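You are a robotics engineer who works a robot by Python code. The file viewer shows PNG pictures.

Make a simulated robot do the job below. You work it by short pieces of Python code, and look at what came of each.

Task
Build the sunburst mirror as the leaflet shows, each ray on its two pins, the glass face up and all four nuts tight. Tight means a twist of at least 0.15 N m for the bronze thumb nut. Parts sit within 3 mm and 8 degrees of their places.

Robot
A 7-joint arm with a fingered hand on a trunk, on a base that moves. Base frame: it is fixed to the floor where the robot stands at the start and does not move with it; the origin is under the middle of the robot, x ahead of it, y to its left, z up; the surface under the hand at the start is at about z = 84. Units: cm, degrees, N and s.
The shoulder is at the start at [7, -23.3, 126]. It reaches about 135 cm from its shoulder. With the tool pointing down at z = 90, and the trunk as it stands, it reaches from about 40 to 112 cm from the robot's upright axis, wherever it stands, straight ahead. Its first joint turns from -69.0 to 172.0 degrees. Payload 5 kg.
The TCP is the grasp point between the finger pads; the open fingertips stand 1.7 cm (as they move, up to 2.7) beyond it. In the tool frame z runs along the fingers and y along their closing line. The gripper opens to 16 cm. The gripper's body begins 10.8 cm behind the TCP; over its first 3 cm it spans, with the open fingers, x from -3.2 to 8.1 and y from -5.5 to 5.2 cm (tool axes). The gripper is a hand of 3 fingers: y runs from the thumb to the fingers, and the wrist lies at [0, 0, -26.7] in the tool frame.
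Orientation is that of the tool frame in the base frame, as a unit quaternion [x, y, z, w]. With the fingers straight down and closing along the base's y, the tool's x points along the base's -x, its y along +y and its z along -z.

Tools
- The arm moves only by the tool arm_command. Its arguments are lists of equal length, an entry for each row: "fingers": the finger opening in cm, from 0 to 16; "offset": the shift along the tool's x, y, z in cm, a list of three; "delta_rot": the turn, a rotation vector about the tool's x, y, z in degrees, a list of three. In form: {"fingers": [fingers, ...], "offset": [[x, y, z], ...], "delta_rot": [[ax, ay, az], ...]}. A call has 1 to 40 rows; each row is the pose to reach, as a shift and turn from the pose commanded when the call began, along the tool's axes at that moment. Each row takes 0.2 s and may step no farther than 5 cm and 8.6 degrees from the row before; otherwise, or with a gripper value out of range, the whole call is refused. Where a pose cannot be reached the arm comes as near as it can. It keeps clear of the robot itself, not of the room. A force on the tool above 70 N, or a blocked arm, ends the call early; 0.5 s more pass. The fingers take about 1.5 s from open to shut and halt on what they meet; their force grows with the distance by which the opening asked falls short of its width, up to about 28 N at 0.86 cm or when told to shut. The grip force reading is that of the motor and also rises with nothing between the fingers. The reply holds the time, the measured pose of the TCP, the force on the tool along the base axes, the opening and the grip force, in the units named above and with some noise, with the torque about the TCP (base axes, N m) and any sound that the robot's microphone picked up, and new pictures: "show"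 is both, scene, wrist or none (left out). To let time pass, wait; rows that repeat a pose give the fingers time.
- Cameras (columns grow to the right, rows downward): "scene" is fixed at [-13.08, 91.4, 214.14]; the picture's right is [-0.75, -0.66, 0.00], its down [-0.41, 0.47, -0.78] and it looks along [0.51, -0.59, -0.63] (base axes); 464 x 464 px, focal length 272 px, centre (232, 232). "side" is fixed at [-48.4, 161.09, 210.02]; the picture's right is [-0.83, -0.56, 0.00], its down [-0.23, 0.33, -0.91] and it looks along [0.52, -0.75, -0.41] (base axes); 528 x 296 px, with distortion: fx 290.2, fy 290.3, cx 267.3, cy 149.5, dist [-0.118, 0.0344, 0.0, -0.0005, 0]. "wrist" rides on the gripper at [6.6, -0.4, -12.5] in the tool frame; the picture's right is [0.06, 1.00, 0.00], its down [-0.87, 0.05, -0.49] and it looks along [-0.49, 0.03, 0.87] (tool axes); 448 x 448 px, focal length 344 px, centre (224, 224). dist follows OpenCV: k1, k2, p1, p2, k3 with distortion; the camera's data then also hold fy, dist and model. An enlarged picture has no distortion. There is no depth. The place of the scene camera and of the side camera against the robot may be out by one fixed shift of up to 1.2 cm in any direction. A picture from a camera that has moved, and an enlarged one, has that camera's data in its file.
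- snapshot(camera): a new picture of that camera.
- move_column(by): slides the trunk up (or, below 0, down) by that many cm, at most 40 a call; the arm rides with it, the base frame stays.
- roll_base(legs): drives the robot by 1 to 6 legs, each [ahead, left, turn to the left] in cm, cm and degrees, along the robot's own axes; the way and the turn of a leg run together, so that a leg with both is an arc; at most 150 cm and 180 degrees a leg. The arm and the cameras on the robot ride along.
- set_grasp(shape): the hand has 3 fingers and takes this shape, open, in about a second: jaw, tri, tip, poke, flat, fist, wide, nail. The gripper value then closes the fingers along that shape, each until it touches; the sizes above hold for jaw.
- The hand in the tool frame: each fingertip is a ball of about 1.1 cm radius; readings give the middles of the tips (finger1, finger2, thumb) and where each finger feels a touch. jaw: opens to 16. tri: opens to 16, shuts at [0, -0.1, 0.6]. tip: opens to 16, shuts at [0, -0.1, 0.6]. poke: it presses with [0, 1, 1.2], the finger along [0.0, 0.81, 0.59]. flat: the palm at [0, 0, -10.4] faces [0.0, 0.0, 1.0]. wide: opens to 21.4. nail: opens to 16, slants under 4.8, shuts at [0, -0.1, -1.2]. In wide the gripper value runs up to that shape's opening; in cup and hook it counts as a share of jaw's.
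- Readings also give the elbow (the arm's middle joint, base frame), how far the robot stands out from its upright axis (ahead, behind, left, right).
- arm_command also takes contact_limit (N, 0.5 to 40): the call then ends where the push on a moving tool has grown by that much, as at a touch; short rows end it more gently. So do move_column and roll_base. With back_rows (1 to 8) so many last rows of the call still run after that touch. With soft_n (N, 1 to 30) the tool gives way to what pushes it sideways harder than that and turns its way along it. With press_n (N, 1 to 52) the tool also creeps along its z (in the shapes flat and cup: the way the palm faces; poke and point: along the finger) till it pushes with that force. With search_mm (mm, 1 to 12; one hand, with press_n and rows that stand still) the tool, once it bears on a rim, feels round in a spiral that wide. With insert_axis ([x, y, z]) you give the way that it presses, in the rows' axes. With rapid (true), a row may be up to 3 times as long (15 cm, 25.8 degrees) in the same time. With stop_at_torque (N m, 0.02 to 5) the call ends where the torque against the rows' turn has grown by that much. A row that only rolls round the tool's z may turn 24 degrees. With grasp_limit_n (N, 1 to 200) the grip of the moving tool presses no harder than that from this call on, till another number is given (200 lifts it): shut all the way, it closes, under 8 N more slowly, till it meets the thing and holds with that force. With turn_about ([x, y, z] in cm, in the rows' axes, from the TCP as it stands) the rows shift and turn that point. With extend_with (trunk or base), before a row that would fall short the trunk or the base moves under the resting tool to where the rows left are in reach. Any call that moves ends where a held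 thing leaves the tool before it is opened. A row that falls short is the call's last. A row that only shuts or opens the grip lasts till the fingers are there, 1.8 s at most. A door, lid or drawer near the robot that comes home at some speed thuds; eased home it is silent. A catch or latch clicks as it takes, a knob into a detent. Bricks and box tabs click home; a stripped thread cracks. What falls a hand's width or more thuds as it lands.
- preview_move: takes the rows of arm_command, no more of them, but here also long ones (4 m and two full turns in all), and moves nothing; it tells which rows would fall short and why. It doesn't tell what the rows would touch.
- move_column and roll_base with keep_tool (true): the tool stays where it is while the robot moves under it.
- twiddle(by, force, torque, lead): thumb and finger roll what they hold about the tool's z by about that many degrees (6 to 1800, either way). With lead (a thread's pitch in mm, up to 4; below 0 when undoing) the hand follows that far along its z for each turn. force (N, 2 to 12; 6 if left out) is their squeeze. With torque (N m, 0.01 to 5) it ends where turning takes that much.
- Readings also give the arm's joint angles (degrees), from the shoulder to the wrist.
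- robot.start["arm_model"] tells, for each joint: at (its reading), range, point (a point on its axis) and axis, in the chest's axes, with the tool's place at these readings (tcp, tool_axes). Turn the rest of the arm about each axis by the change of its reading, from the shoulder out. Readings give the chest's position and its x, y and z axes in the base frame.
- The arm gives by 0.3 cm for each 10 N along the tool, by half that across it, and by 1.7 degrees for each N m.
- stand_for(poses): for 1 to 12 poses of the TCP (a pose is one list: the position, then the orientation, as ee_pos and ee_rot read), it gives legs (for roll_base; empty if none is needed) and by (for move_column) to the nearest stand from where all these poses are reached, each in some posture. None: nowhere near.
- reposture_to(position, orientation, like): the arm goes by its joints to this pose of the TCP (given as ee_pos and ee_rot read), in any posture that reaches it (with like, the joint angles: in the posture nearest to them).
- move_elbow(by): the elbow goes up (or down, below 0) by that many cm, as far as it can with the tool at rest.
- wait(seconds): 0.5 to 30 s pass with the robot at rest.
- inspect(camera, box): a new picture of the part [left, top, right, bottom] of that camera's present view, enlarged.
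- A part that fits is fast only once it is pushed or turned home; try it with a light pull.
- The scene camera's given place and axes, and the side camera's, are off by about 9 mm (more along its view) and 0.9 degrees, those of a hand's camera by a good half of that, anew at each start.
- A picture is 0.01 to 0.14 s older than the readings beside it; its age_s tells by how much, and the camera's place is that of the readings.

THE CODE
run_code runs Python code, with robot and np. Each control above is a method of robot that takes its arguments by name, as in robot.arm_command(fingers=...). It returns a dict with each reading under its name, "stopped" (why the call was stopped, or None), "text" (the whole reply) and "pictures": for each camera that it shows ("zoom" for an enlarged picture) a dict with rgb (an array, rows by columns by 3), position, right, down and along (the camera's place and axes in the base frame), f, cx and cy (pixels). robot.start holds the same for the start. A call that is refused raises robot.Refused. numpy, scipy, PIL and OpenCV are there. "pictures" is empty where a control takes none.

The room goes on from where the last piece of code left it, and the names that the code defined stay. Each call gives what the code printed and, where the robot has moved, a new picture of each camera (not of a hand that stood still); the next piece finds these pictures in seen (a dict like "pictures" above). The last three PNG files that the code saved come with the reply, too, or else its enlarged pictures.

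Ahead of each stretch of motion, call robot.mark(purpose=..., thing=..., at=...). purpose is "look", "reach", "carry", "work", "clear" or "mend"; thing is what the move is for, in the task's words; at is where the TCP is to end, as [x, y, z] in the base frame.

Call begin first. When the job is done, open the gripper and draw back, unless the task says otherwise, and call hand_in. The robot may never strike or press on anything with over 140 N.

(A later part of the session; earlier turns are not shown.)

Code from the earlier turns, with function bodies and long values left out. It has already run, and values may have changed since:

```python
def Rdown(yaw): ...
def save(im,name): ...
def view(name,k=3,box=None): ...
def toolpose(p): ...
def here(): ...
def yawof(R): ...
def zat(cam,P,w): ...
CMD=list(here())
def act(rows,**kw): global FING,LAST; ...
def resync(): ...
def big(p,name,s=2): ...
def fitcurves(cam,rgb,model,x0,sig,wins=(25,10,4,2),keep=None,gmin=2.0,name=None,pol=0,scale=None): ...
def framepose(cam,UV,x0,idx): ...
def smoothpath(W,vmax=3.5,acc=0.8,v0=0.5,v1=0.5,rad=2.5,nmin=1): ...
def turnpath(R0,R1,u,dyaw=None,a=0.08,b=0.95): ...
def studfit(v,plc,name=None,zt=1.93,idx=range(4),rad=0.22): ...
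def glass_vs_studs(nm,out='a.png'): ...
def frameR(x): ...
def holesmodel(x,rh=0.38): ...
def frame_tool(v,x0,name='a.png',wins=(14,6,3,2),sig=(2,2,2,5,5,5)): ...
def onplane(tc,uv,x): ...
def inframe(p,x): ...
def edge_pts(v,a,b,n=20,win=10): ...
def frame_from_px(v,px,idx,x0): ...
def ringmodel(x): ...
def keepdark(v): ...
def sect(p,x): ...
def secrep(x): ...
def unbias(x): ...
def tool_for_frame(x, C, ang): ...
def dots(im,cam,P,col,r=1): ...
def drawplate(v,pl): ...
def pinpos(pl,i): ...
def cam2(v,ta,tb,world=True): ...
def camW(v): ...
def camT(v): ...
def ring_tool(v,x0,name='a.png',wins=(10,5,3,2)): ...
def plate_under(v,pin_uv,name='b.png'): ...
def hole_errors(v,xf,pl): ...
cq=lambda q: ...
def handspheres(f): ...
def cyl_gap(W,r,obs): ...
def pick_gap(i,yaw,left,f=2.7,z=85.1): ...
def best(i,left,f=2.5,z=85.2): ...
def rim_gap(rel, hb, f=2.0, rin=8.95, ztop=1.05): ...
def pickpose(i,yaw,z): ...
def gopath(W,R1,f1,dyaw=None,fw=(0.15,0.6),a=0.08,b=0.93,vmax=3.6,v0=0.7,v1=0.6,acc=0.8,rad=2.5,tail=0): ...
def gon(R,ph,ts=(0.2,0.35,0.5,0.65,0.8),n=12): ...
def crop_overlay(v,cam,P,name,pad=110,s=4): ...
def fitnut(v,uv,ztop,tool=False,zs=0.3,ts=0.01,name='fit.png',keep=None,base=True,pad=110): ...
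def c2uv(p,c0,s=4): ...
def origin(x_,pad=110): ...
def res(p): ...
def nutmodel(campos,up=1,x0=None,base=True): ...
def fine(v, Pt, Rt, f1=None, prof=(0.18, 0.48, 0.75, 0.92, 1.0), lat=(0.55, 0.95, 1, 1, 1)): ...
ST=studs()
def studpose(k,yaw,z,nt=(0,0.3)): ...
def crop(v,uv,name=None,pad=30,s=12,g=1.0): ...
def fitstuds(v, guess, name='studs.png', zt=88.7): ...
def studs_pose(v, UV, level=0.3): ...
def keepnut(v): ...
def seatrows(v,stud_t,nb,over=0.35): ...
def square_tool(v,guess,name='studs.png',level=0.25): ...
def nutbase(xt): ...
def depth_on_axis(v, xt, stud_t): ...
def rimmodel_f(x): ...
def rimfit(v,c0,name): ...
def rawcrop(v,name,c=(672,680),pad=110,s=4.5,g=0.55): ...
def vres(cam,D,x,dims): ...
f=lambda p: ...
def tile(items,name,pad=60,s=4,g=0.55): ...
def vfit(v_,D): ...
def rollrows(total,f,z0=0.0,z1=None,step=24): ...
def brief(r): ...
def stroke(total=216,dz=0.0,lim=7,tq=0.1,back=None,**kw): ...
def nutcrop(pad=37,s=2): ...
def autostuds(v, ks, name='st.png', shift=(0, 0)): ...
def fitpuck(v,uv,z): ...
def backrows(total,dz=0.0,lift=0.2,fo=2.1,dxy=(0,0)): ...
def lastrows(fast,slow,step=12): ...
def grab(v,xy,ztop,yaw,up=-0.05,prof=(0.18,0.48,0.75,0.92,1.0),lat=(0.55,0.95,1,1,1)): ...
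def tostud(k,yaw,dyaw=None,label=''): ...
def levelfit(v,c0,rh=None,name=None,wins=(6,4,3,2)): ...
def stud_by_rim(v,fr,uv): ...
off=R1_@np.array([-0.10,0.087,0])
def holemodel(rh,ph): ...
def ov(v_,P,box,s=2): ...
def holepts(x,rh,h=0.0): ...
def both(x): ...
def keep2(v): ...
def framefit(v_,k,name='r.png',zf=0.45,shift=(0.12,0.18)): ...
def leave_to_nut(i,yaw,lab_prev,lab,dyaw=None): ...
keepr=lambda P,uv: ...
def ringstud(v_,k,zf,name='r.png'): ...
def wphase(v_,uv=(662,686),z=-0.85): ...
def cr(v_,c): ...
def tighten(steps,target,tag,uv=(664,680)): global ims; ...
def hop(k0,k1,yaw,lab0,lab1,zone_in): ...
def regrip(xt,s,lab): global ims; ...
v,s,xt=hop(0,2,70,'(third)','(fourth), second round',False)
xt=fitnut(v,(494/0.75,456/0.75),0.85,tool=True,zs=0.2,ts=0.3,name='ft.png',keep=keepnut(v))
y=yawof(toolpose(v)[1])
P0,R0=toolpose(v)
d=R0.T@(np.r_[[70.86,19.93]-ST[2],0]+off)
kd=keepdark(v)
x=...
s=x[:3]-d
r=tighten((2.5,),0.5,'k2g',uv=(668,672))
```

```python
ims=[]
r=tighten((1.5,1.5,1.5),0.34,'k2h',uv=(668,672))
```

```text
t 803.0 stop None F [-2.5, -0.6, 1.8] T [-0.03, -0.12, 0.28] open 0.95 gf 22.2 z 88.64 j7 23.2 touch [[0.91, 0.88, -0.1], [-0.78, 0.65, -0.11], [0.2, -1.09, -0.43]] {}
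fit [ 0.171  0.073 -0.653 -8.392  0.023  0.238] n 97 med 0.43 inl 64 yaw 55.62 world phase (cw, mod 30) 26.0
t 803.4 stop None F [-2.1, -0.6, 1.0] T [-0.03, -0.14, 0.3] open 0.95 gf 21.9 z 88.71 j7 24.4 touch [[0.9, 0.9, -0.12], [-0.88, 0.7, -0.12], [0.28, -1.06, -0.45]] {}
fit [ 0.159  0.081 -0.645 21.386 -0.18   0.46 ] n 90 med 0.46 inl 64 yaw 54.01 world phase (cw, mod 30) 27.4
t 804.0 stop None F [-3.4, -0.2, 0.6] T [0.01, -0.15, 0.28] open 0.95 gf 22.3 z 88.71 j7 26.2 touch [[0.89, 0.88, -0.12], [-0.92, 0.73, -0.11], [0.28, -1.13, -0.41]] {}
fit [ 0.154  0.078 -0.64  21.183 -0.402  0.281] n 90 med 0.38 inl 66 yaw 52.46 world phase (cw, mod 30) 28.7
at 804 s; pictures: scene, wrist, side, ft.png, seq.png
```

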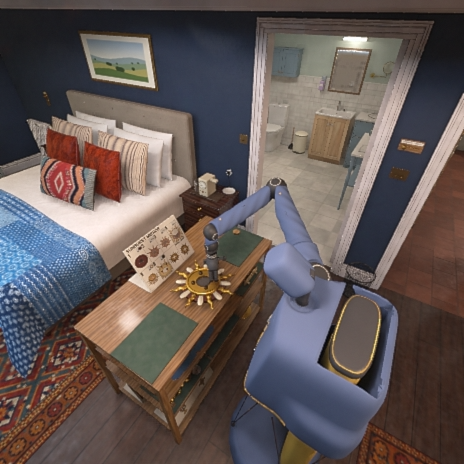

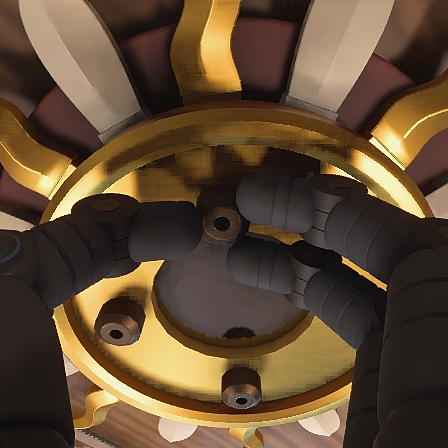

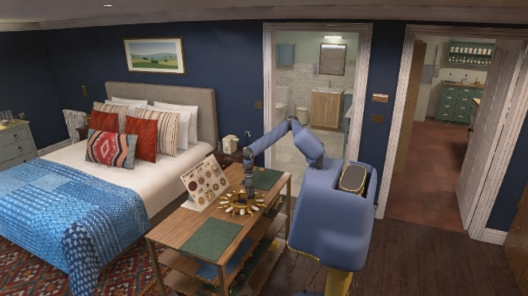

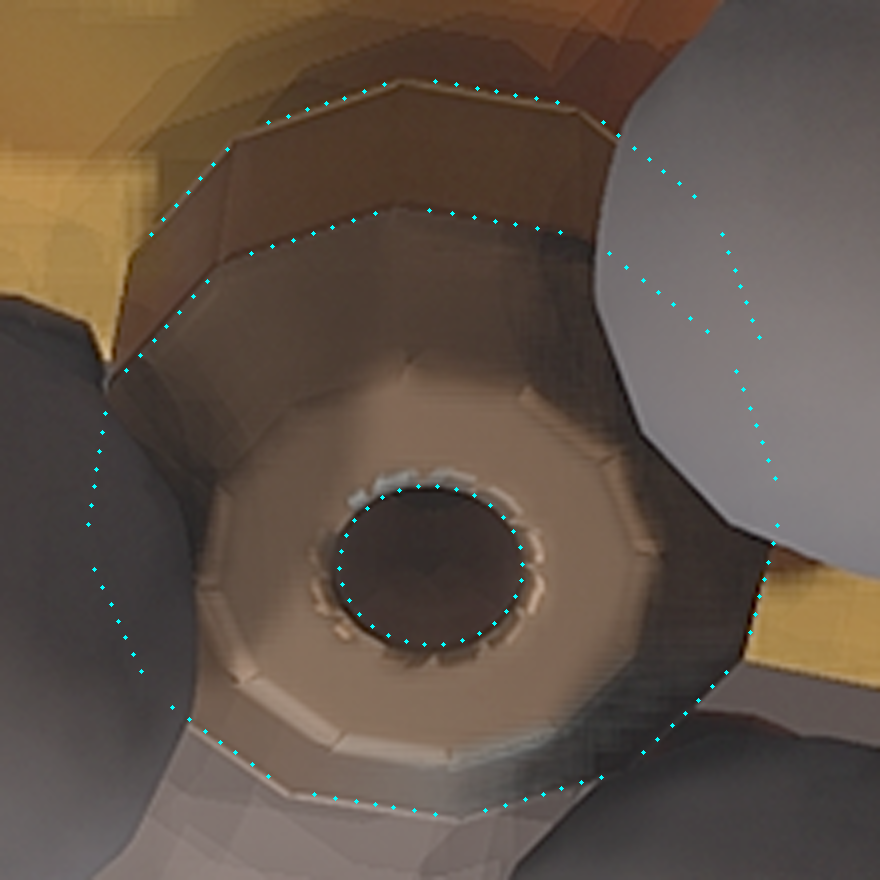

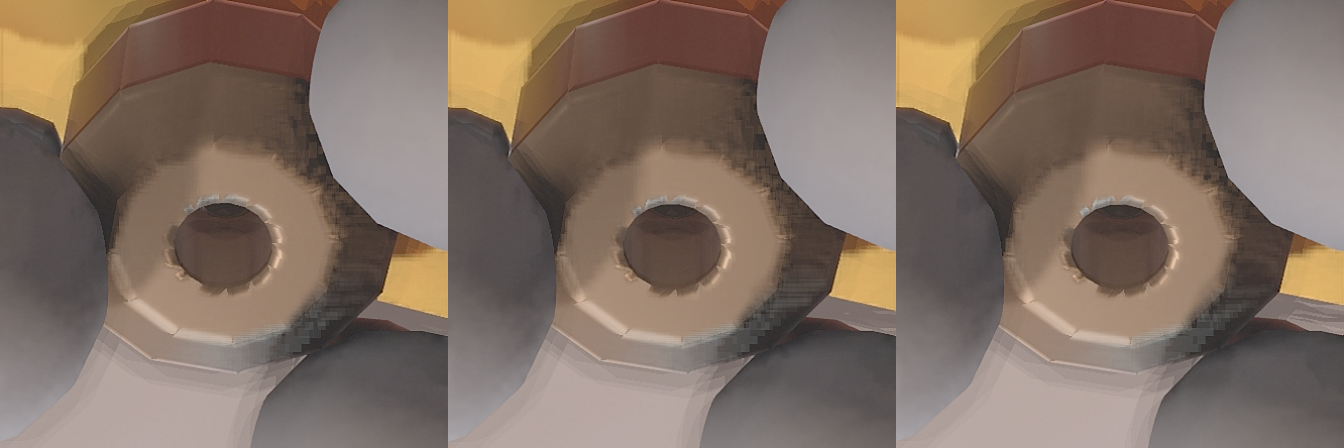

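```python
import inspect as _i
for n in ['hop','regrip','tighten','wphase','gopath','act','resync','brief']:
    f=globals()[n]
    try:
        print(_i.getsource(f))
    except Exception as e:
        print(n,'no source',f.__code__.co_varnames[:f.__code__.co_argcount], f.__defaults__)
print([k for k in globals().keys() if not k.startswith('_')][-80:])
zat('scene',[70.9,19.9,87],40)
```

```text
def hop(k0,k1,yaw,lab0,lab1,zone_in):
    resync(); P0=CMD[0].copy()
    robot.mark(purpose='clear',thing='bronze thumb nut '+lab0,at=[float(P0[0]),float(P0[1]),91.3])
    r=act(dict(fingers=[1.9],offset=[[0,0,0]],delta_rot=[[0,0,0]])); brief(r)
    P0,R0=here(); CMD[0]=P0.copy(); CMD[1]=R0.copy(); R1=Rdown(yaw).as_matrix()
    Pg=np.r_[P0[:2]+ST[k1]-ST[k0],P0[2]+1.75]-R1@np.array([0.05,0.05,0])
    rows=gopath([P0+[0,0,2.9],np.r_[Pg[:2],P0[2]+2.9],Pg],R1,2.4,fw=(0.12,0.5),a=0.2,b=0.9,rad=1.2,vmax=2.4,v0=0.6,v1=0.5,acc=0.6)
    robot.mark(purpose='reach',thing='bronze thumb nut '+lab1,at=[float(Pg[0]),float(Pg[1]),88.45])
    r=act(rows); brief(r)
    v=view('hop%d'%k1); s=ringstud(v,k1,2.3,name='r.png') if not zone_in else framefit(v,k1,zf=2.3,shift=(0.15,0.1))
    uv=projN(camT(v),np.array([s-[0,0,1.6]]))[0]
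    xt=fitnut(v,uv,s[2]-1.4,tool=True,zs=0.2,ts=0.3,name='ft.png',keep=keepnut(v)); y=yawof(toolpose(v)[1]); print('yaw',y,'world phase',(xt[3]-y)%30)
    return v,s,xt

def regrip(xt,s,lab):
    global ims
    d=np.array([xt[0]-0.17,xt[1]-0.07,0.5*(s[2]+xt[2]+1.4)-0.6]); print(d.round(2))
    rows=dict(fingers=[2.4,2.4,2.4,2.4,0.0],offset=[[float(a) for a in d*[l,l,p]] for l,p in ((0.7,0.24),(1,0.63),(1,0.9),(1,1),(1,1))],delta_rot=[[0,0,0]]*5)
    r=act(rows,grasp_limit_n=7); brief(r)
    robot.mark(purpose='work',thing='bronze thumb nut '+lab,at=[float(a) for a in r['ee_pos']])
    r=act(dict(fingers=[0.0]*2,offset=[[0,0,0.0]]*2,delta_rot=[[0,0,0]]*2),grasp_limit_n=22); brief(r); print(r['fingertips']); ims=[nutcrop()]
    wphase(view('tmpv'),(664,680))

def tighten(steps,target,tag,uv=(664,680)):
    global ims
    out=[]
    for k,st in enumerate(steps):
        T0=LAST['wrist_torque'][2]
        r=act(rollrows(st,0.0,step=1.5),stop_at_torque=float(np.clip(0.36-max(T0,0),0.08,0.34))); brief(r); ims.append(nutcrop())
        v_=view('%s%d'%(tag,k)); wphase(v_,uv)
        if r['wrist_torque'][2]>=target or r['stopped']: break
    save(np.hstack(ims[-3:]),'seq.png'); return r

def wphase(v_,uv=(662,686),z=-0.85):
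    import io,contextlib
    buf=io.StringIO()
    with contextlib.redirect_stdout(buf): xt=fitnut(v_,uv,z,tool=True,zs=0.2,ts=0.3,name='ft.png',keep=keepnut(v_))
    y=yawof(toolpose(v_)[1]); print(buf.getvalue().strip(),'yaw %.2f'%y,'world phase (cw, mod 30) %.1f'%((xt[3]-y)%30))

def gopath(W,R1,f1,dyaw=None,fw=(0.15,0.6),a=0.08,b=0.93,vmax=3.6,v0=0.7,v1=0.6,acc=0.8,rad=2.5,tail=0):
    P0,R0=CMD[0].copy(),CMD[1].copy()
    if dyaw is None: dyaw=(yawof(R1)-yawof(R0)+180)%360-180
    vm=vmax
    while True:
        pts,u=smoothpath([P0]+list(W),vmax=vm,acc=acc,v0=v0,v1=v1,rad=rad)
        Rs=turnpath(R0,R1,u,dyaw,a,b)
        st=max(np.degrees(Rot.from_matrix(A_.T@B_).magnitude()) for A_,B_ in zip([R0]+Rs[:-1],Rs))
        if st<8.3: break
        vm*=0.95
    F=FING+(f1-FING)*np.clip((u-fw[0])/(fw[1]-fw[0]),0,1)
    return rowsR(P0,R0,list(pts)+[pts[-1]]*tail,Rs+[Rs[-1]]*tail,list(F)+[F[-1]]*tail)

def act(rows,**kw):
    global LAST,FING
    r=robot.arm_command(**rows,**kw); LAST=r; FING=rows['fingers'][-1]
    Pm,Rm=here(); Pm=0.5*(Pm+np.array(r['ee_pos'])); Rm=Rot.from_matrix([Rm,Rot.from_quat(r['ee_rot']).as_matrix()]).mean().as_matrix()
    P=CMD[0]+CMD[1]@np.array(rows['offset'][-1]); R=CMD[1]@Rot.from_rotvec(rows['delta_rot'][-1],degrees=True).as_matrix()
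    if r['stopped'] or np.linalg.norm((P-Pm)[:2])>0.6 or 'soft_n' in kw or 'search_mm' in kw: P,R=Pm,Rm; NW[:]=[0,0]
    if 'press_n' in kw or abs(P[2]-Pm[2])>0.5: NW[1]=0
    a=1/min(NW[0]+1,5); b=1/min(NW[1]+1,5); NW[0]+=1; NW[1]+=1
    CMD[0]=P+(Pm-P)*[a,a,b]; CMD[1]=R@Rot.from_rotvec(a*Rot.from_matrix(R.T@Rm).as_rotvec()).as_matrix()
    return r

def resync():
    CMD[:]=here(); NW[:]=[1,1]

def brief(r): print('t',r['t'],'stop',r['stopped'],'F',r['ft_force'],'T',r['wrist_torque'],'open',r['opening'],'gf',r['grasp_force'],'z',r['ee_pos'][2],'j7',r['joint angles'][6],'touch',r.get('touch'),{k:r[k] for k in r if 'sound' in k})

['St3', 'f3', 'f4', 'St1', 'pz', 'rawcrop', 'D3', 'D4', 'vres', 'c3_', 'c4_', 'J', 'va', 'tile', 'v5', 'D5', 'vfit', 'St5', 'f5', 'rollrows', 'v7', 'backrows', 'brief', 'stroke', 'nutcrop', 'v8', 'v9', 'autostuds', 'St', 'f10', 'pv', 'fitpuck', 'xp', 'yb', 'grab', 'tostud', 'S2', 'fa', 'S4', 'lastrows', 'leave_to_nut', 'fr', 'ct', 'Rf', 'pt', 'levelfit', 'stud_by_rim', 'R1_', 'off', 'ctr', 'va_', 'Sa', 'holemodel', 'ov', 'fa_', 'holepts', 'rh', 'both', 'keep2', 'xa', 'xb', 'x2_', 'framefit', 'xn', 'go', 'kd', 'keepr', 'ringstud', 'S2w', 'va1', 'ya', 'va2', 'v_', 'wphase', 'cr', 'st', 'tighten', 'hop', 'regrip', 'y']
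at 804 s; pictures: 4439_zoom.png
```

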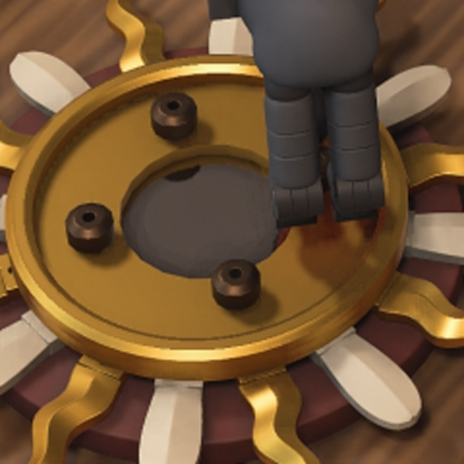

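```python
v,s,xt=hop(2,1,-20,'(fourth)','(first, torque check)',False)
print(s,xt)
big(v,'w.png',1)
```

```text
t 805.1 stop None F [0.4, -0.5, -0.7] T [0.0, -0.01, 0.0] open 1.87 gf 0.1 z 88.67 j7 26.6 touch None {}
t 808.1 stop None F [-0.2, 0.8, 0.0] T [-0.02, -0.01, 0.0] open 2.3 gf 0.1 z 90.42 j7 108.3 touch None {}
fit [-5.798 -0.841  2.516  0.084  0.719] n 139 med 0.36 inl 122
stud foot in tool [0.051 0.079 2.525]
fit [ 0.134  0.015  1.121 14.641 -3.009  1.625] n 140 med 0.55 inl 97
yaw -20.137325613627475 world phase 4.77861463661344
[0.051 0.079 2.525] [ 0.134  0.015  1.121 14.641 -3.009  1.625]
at 808 s; pictures: scene, wrist, side, r.png, ft.png, w.png
```

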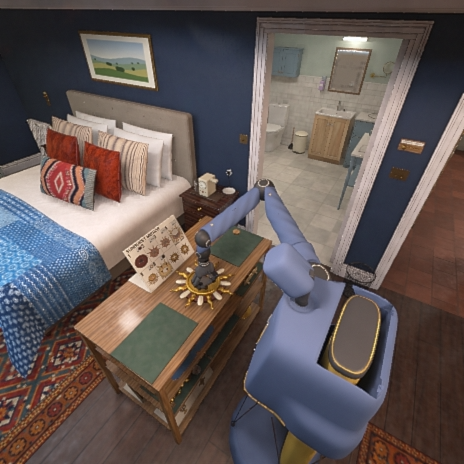

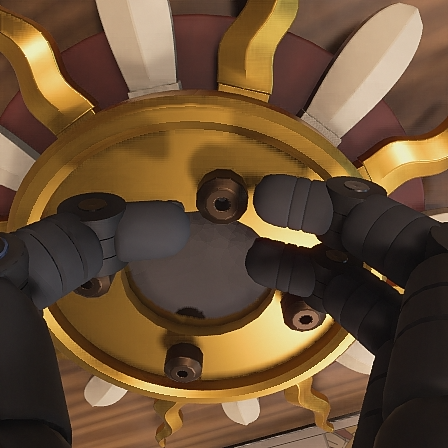

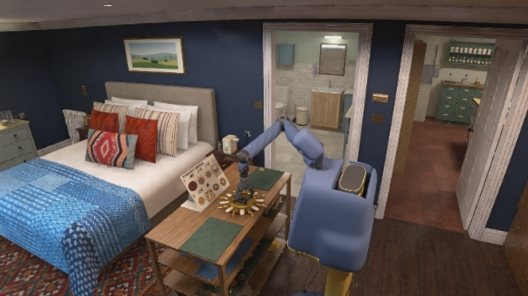

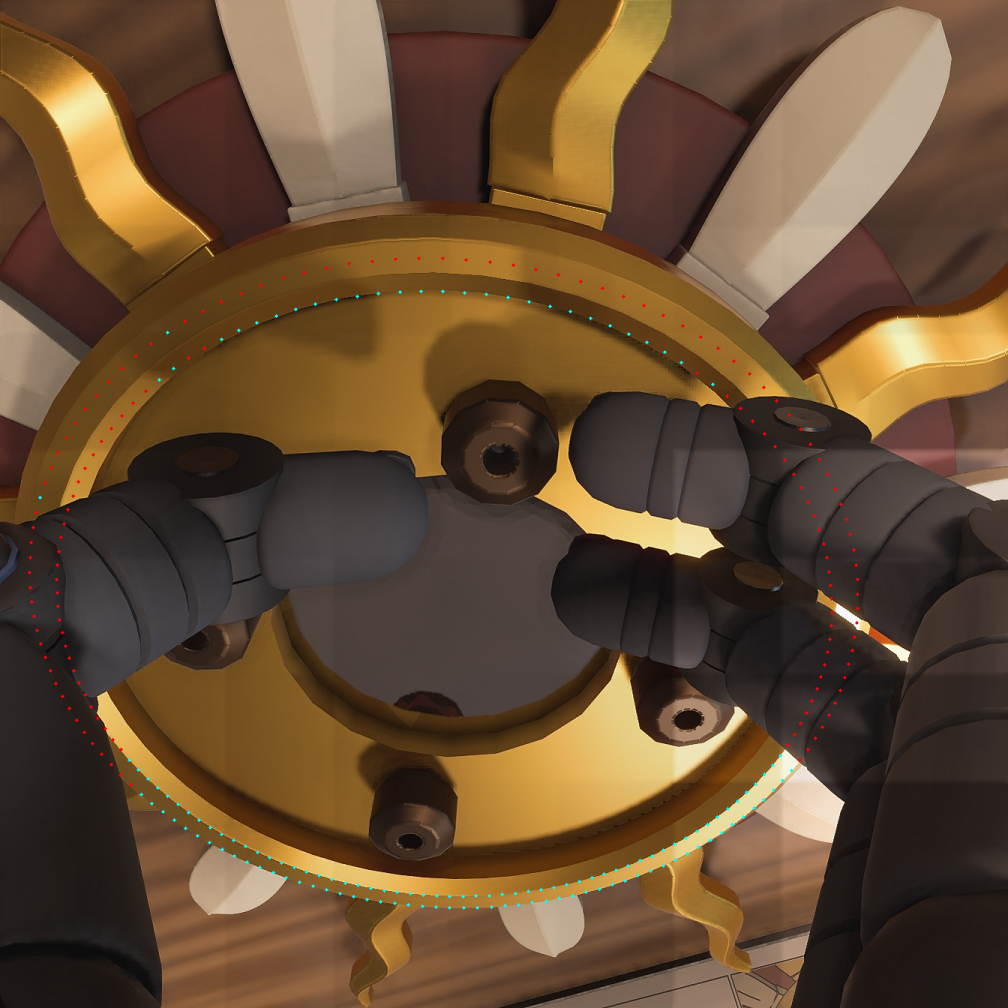

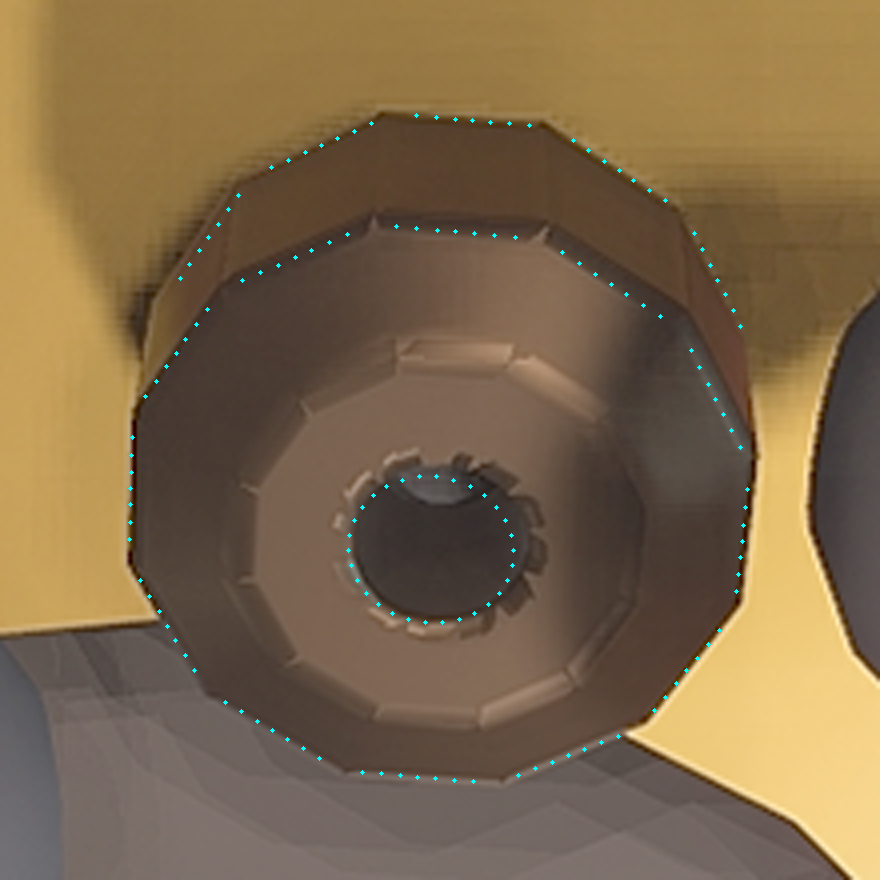

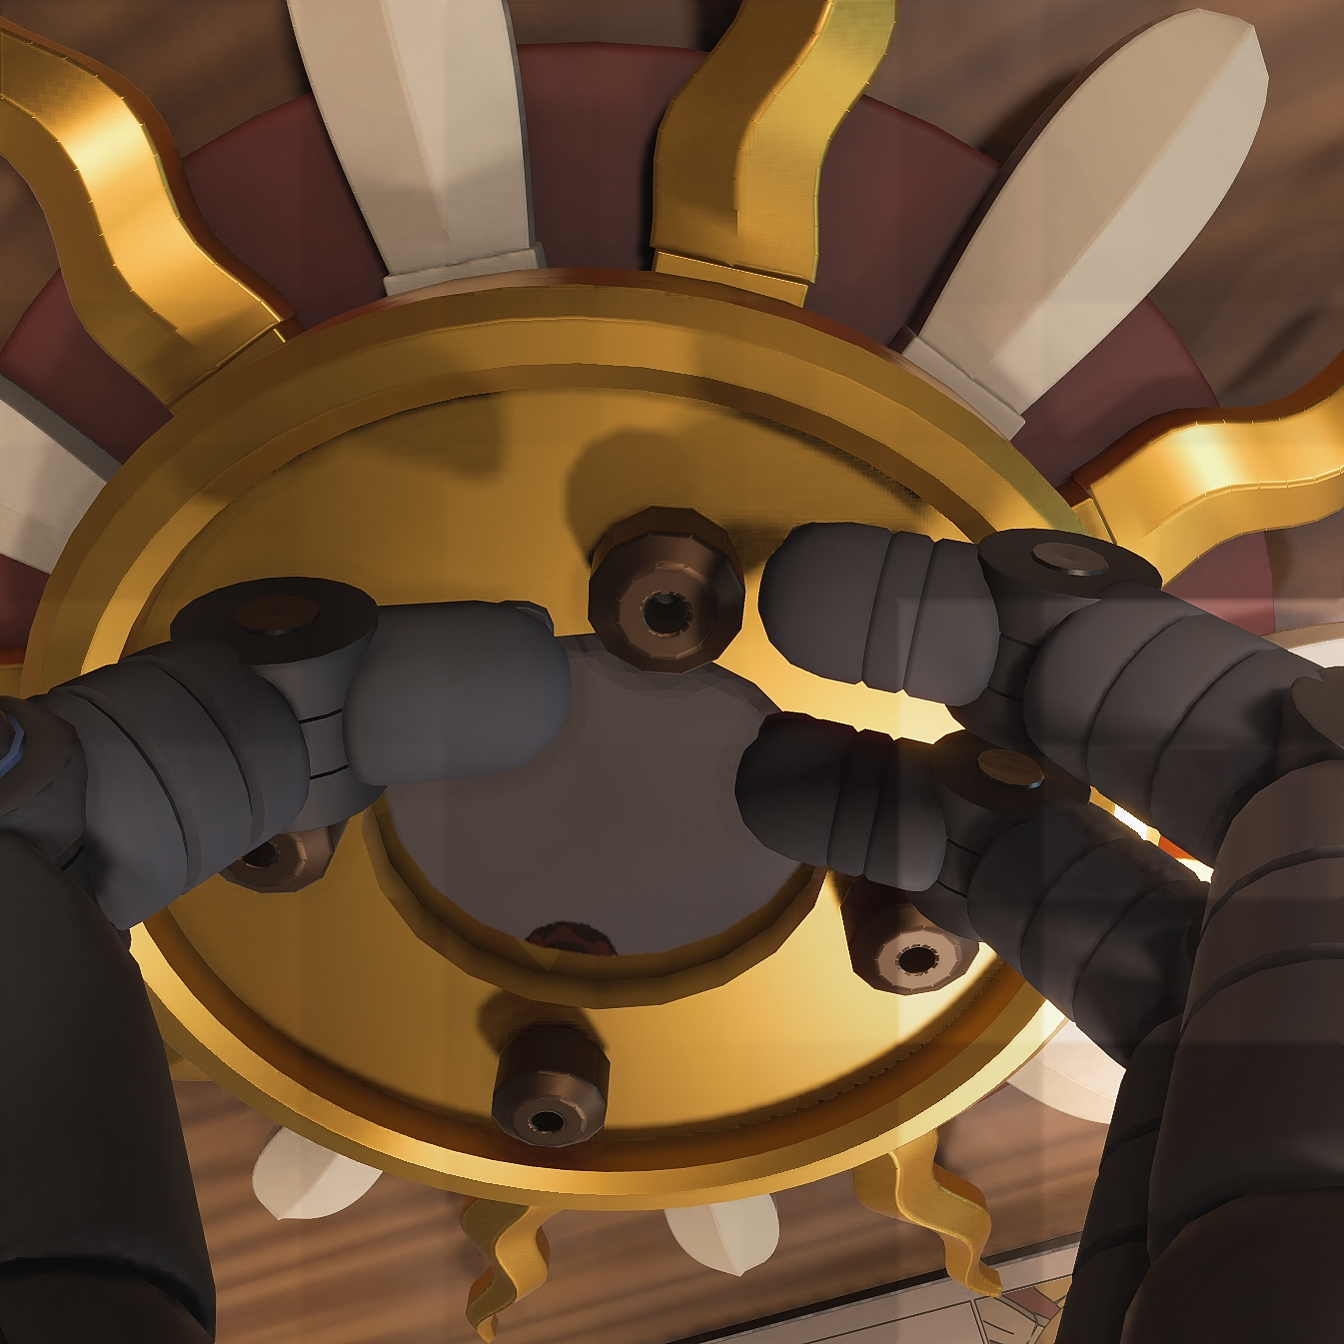

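```python
regrip(xt,s,'(first, torque check)')
r=tighten([3,3],0.2,'chk1')
```

```text
[-0.04 -0.06  1.92]
t 810.3 stop None F [1.5, 1.4, -0.2] T [0.04, 0.03, -0.01] open 1.19 gf 6.5 z 88.42 j7 107.8 touch [[0.94, 0.96, -0.26], [-0.94, 0.6, -0.21], [0.0, -1.11, -0.85]] {}
t 810.9 stop None F [1.6, 1.3, 1.5] T [0.02, 0.0, -0.06] open 1.09 gf 22.2 z 88.44 j7 107.8 touch [[0.89, 0.99, -0.16], [-0.95, 0.57, -0.21], [-0.06, -1.04, -0.61]] {}
[[1.5, 1.72, -1.09], [-1.48, 1.28, -1.09], [-0.01, -1.86, -1.33]]
fit [ 0.169  0.102 -0.782 15.495  0.009  2.059] n 89 med 0.51 inl 67 yaw -20.07 world phase (cw, mod 30) 5.6
t 811.7 stop None F [0.8, 2.1, 3.8] T [0.07, 0.02, 0.21] open 0.96 gf 21.5 z 88.47 j7 110.3 touch [[0.95, 1.04, -0.19], [-0.87, 0.66, -0.03], [-0.13, -1.18, -0.58]] {}
fit [ 0.151  0.084 -0.747 12.033  0.012  1.884] n 92 med 0.47 inl 65 yaw -22.73 world phase (cw, mod 30) 4.8
at 812 s; pictures: scene, wrist, side, ft.png, seq.png
```

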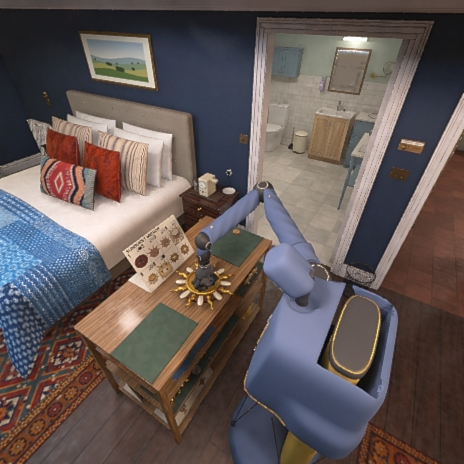

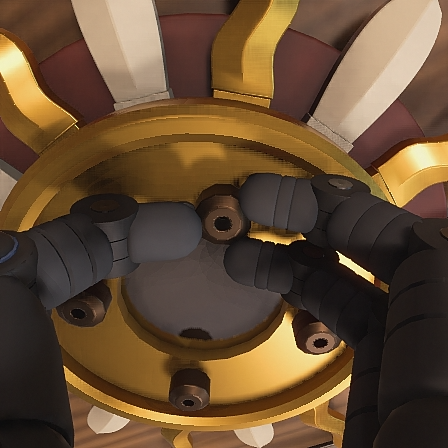

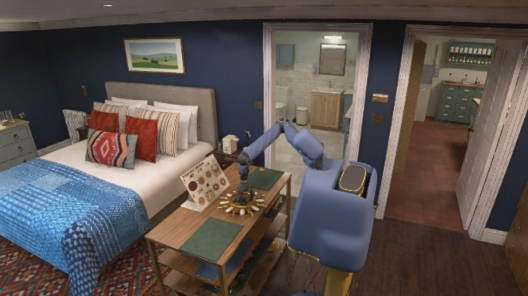

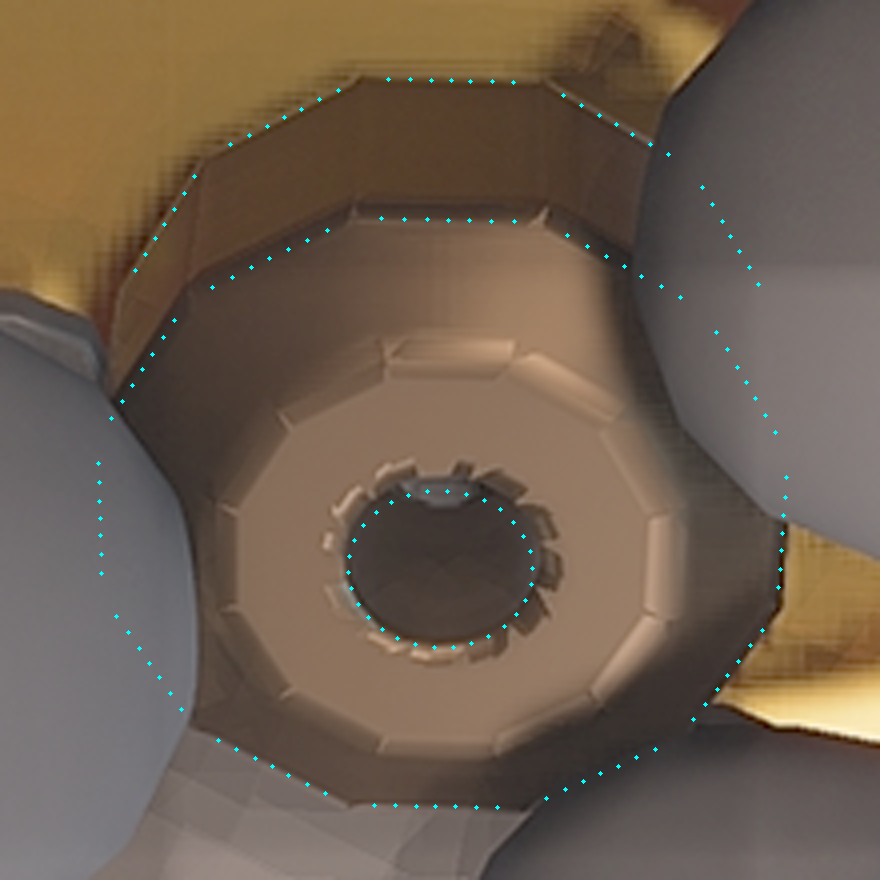

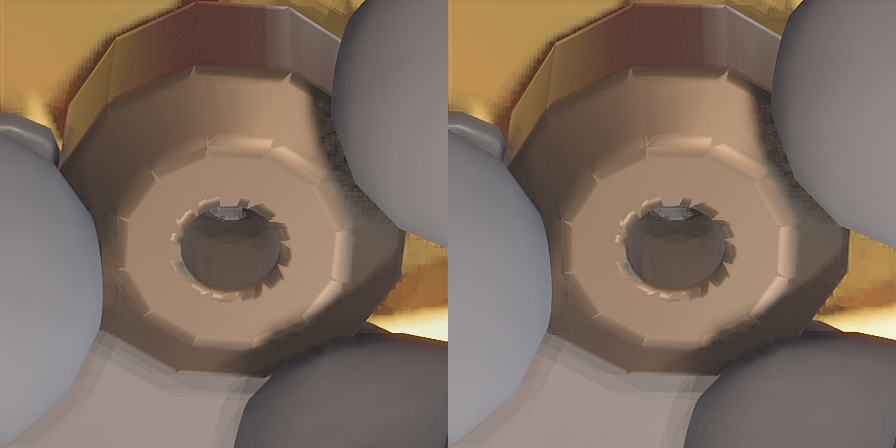

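```python
r=tighten([1.5],0.25,'chk1b')
```

```text
t 812.2 stop None F [-2.1, 2.6, 1.5] T [0.01, 0.05, 0.26] open 0.96 gf 22.2 z 88.44 j7 111.3 touch [[0.93, 1.0, -0.04], [-0.85, 0.66, -0.12], [-0.12, -1.04, -0.48]] {}
fit [ 0.151  0.073 -0.758 10.975  0.024  1.855] n 92 med 0.46 inl 67 yaw -23.80 world phase (cw, mod 30) 4.8
at 812 s; pictures: scene, wrist, side, ft.png, seq.png
```

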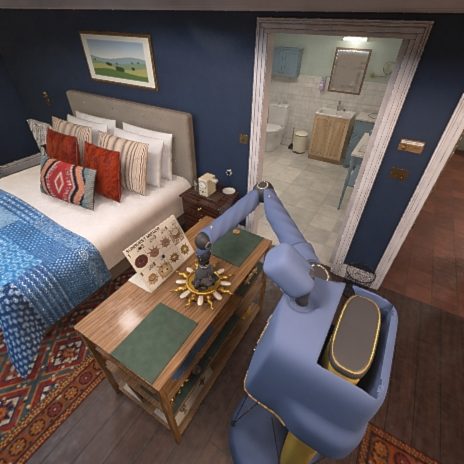

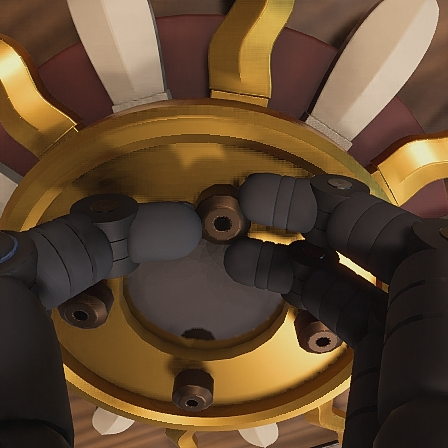

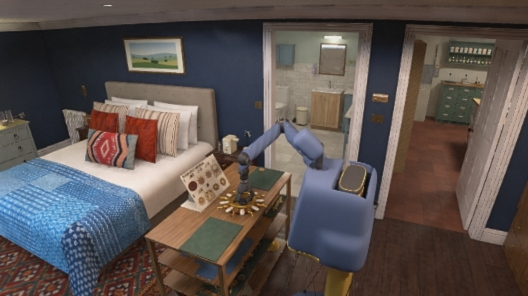

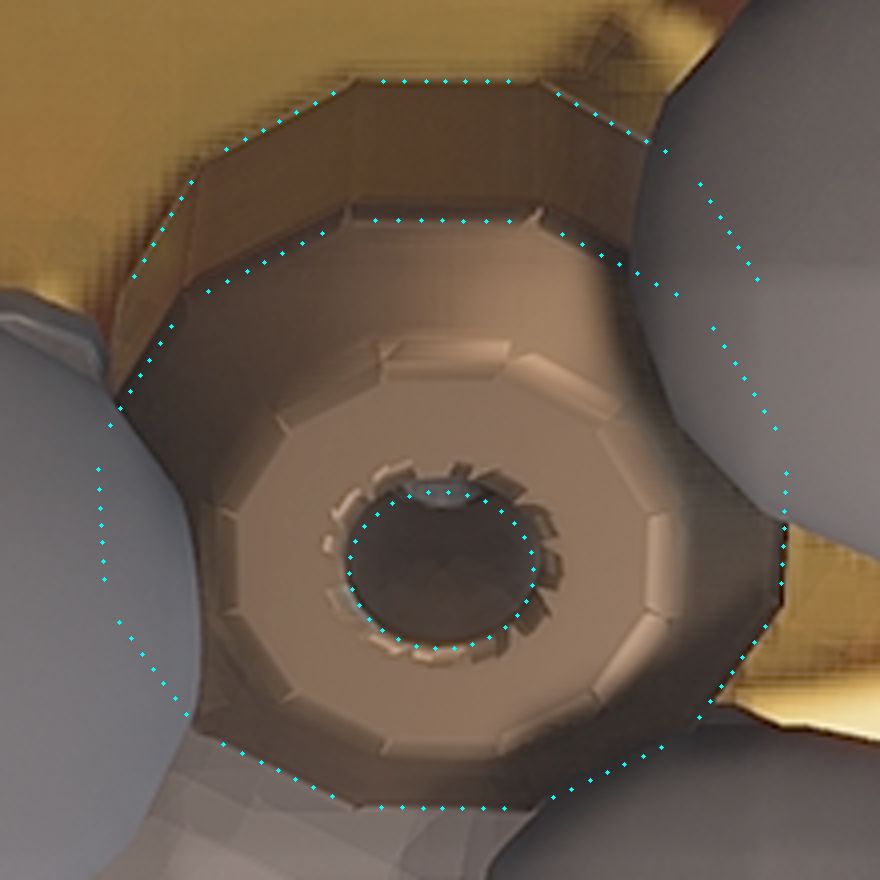

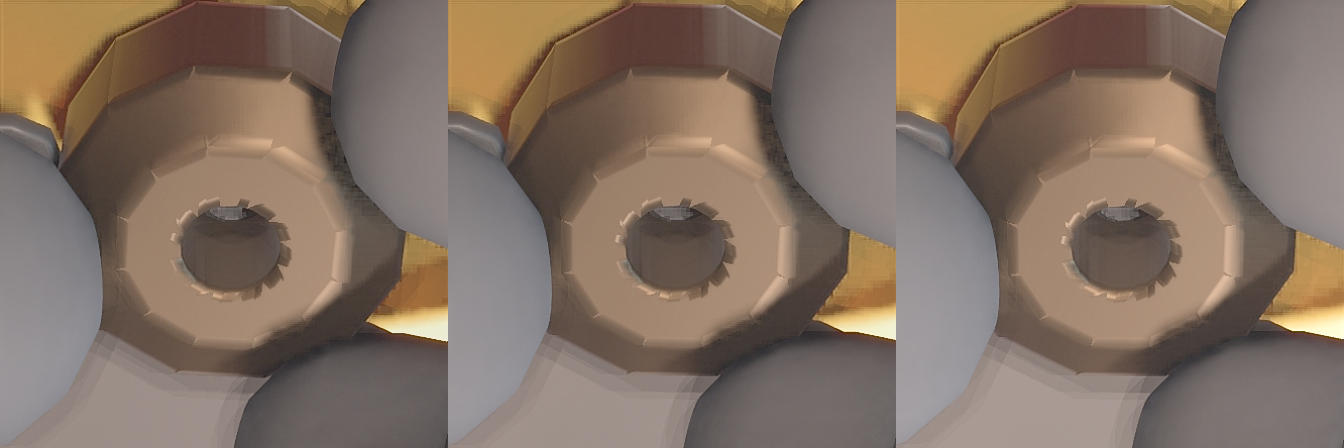

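```python
resync(); P0=CMD[0].copy()
Pend=np.array([57.5,25.5,113.0])
robot.mark(purpose='clear',thing='sunburst mirror',at=[float(a) for a in Pend])
r=act(dict(fingers=[1.9],offset=[[0,0,0]],delta_rot=[[0,0,0]])); brief(r)
P0,R0=here(); CMD[0]=P0.copy(); CMD[1]=R0.copy()
rows=gopath([P0+[0,0,7.0],Pend],Rdown(yawof(R0)).as_matrix(),16.0,fw=(0.2,0.9),rad=3.0,vmax=3.2,v0=0.6,v1=0.6,acc=0.6,tail=1)
for f,o in zip(rows['fingers'],rows['offset']): print(round(f,1),np.round(o,1))
pv=robot.preview_move(**rows); print(pv['text'][:300])
```

```text
t 813.4 stop None F [0.2, 0.7, 0.7] T [-0.02, -0.01, 0.01] open 1.99 gf 0.1 z 88.3 j7 111.9 touch None {}
1.9 [ 0.   0.  -0.6]
1.9 [ 0.   0.  -1.7]
1.9 [ 0.   0.  -3.5]
2.2 [ 0.2 -0.  -5.8]
4.4 [ 1.  -0.1 -8.5]
6.8 [  2.2  -0.2 -11.3]
9.1 [  3.6  -0.4 -14.1]
11.4 [  5.   -0.5 -16.8]
13.6 [  6.3  -0.7 -19.4]
15.4 [  7.3  -0.8 -21.5]
16.0 [  8.1  -0.9 -23. ]
16.0 [  8.6  -0.9 -24. ]
16.0 [  8.9  -0.9 -24.5]
16.0 [  8.9  -0.9 -24.5]
every row is in reach
fingertips at the last pose, as now bent (base frame): [[56.9, 28.0, 114.1], [59.6, 26.8, 114.1], [56.5, 23.5, 114.3]]
at 813 s; pictures: scene, wrist, side
```

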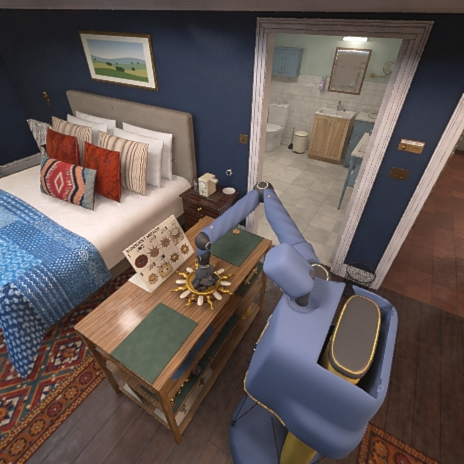

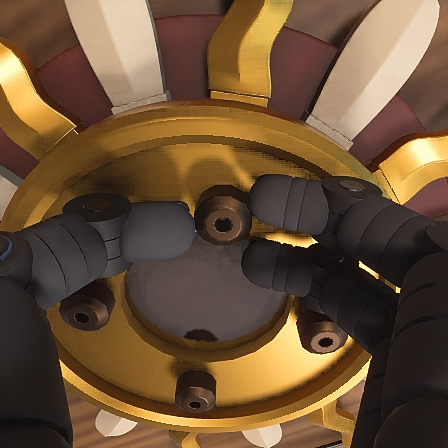

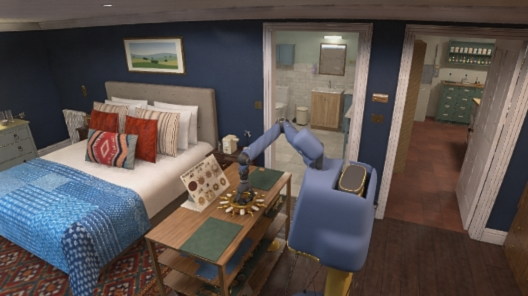

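```python
r=act(rows); brief(r); print(r['ee_pos'])
v=view('final'); big(v,'w.png',1)
z1=zat('scene',[70.9,19.9,87],72)
save(z1['rgb'] if isinstance(z1,dict) else z1,'s.png')
z2=zat('scene',[95,24,98],90)
save(z2['rgb'] if isinstance(z2,dict) else z2,'l.png')
```

```text
t 816.7 stop None F [0.5, 0.4, -0.3] T [0.05, 0.03, -0.03] open 15.99 gf 0.1 z 112.93 j7 123.2 touch None {}
[57.33, 25.43, 112.93]
at 817 s; pictures: scene, wrist, side, w.png, s.png, l.png
```

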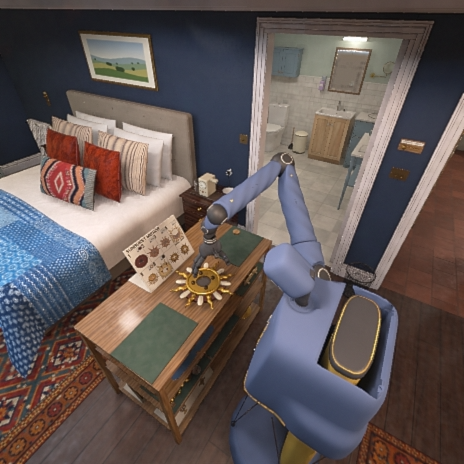

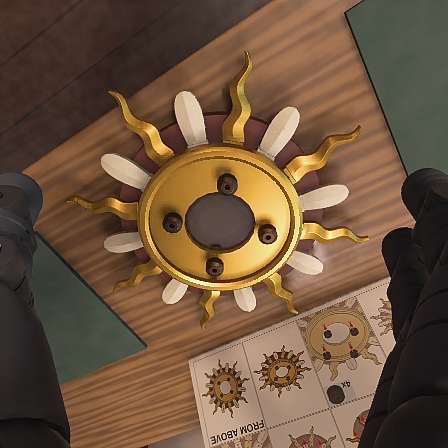

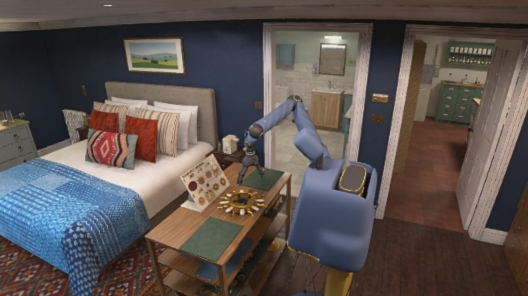

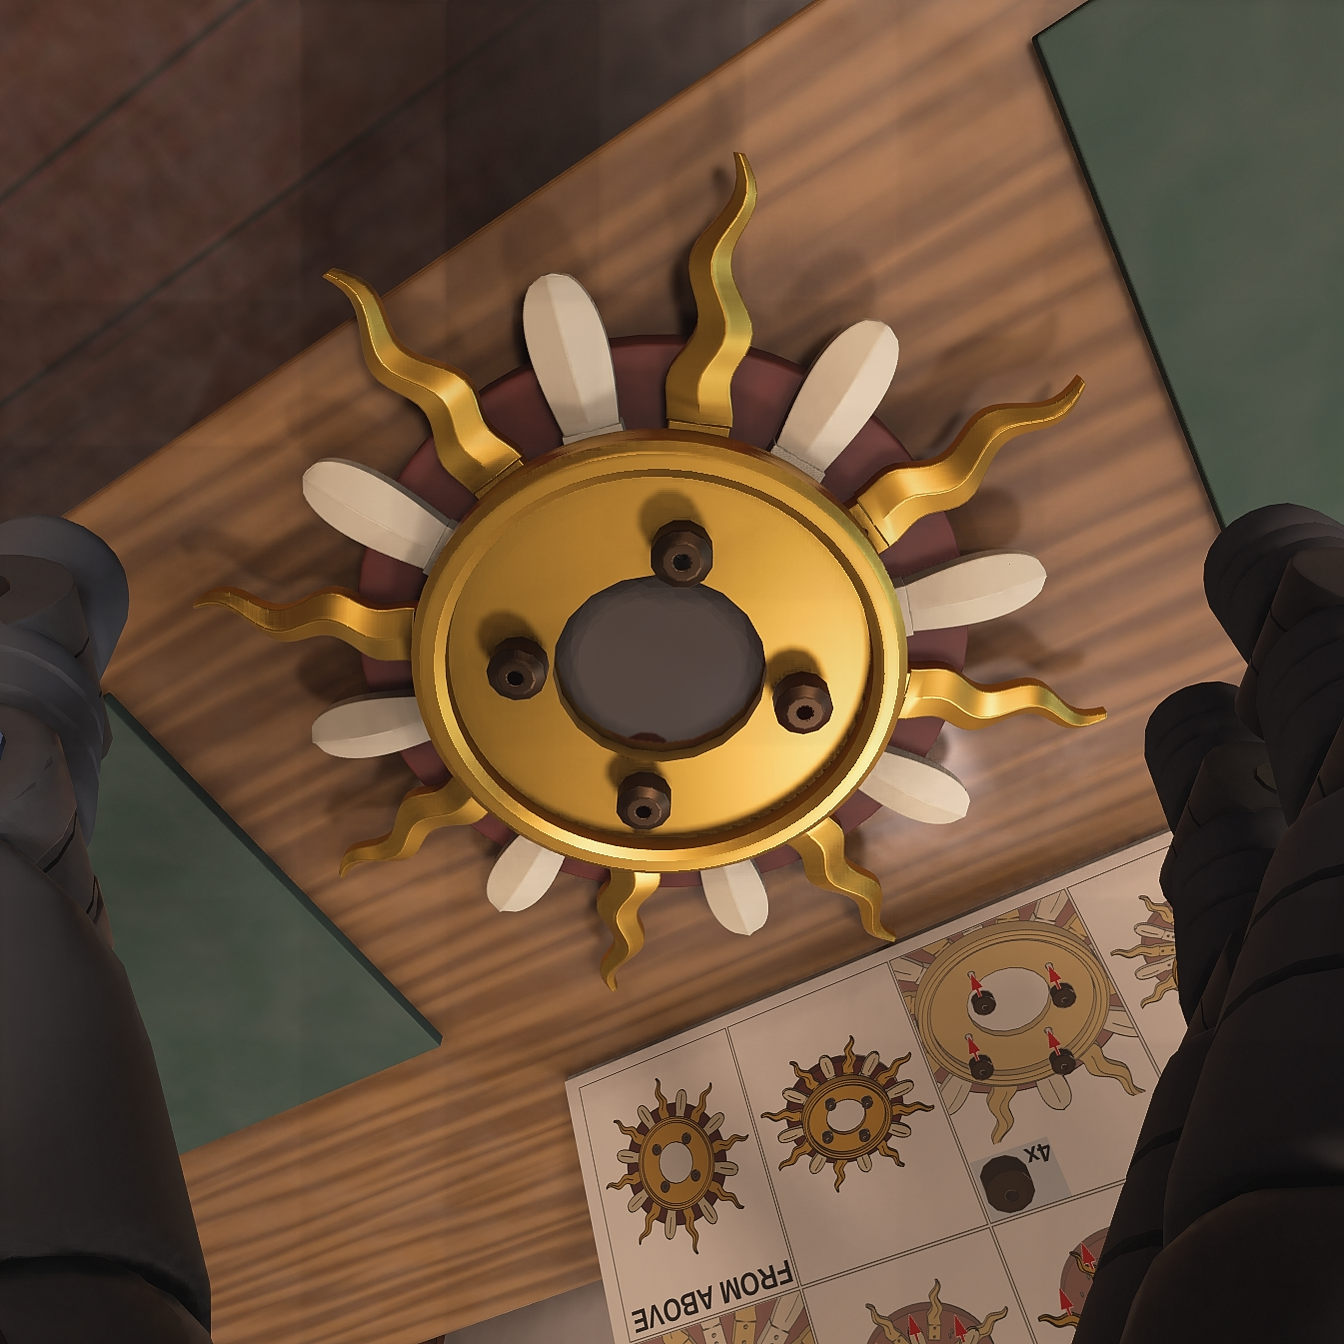

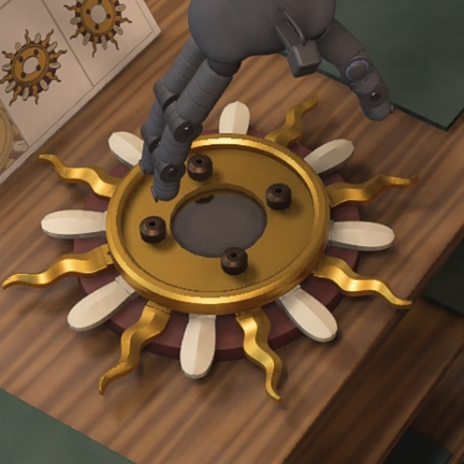

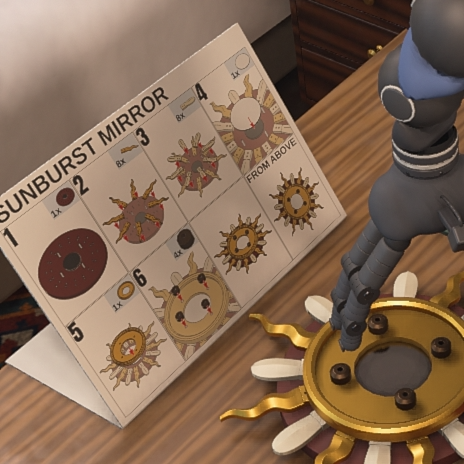

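```python
a=robot.inspect(camera='wrist',box=[195,335,320,448-0])['pictures']['zoom']['rgb']
save(np.ascontiguousarray(a[::-1,::-1]),'l.png')
b=robot.inspect(camera='scene',box=[70,200,280,410])['pictures']['zoom']['rgb']
save(b,'s.png')
c=robot.inspect(camera='side',box=[210,175,275,230])['pictures']['zoom']['rgb']
save(c,'c.png')
```

```text
at 817 s; pictures: l.png, s.png, c.png
```

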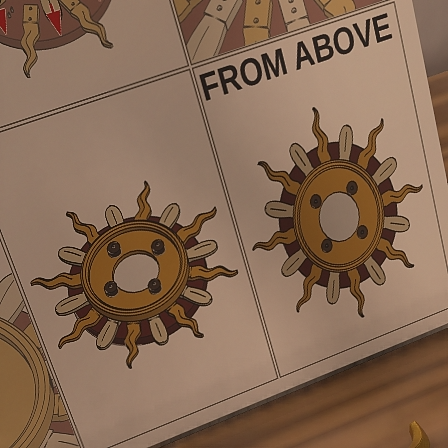

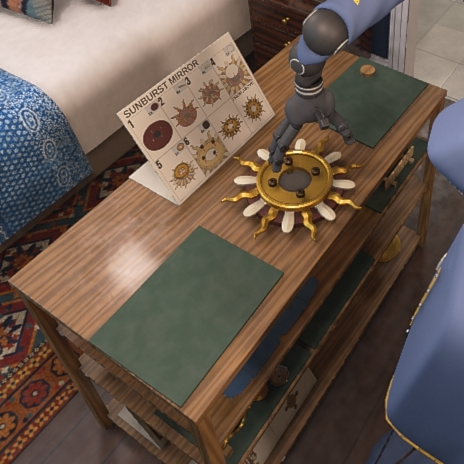

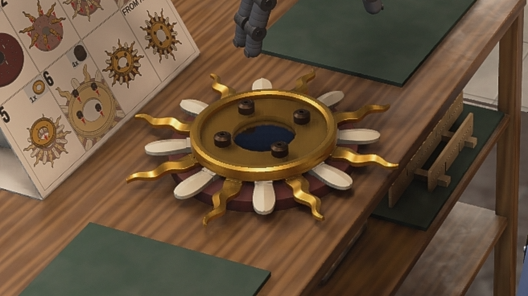

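Request:
hand_in()

```text
Handed in.
```

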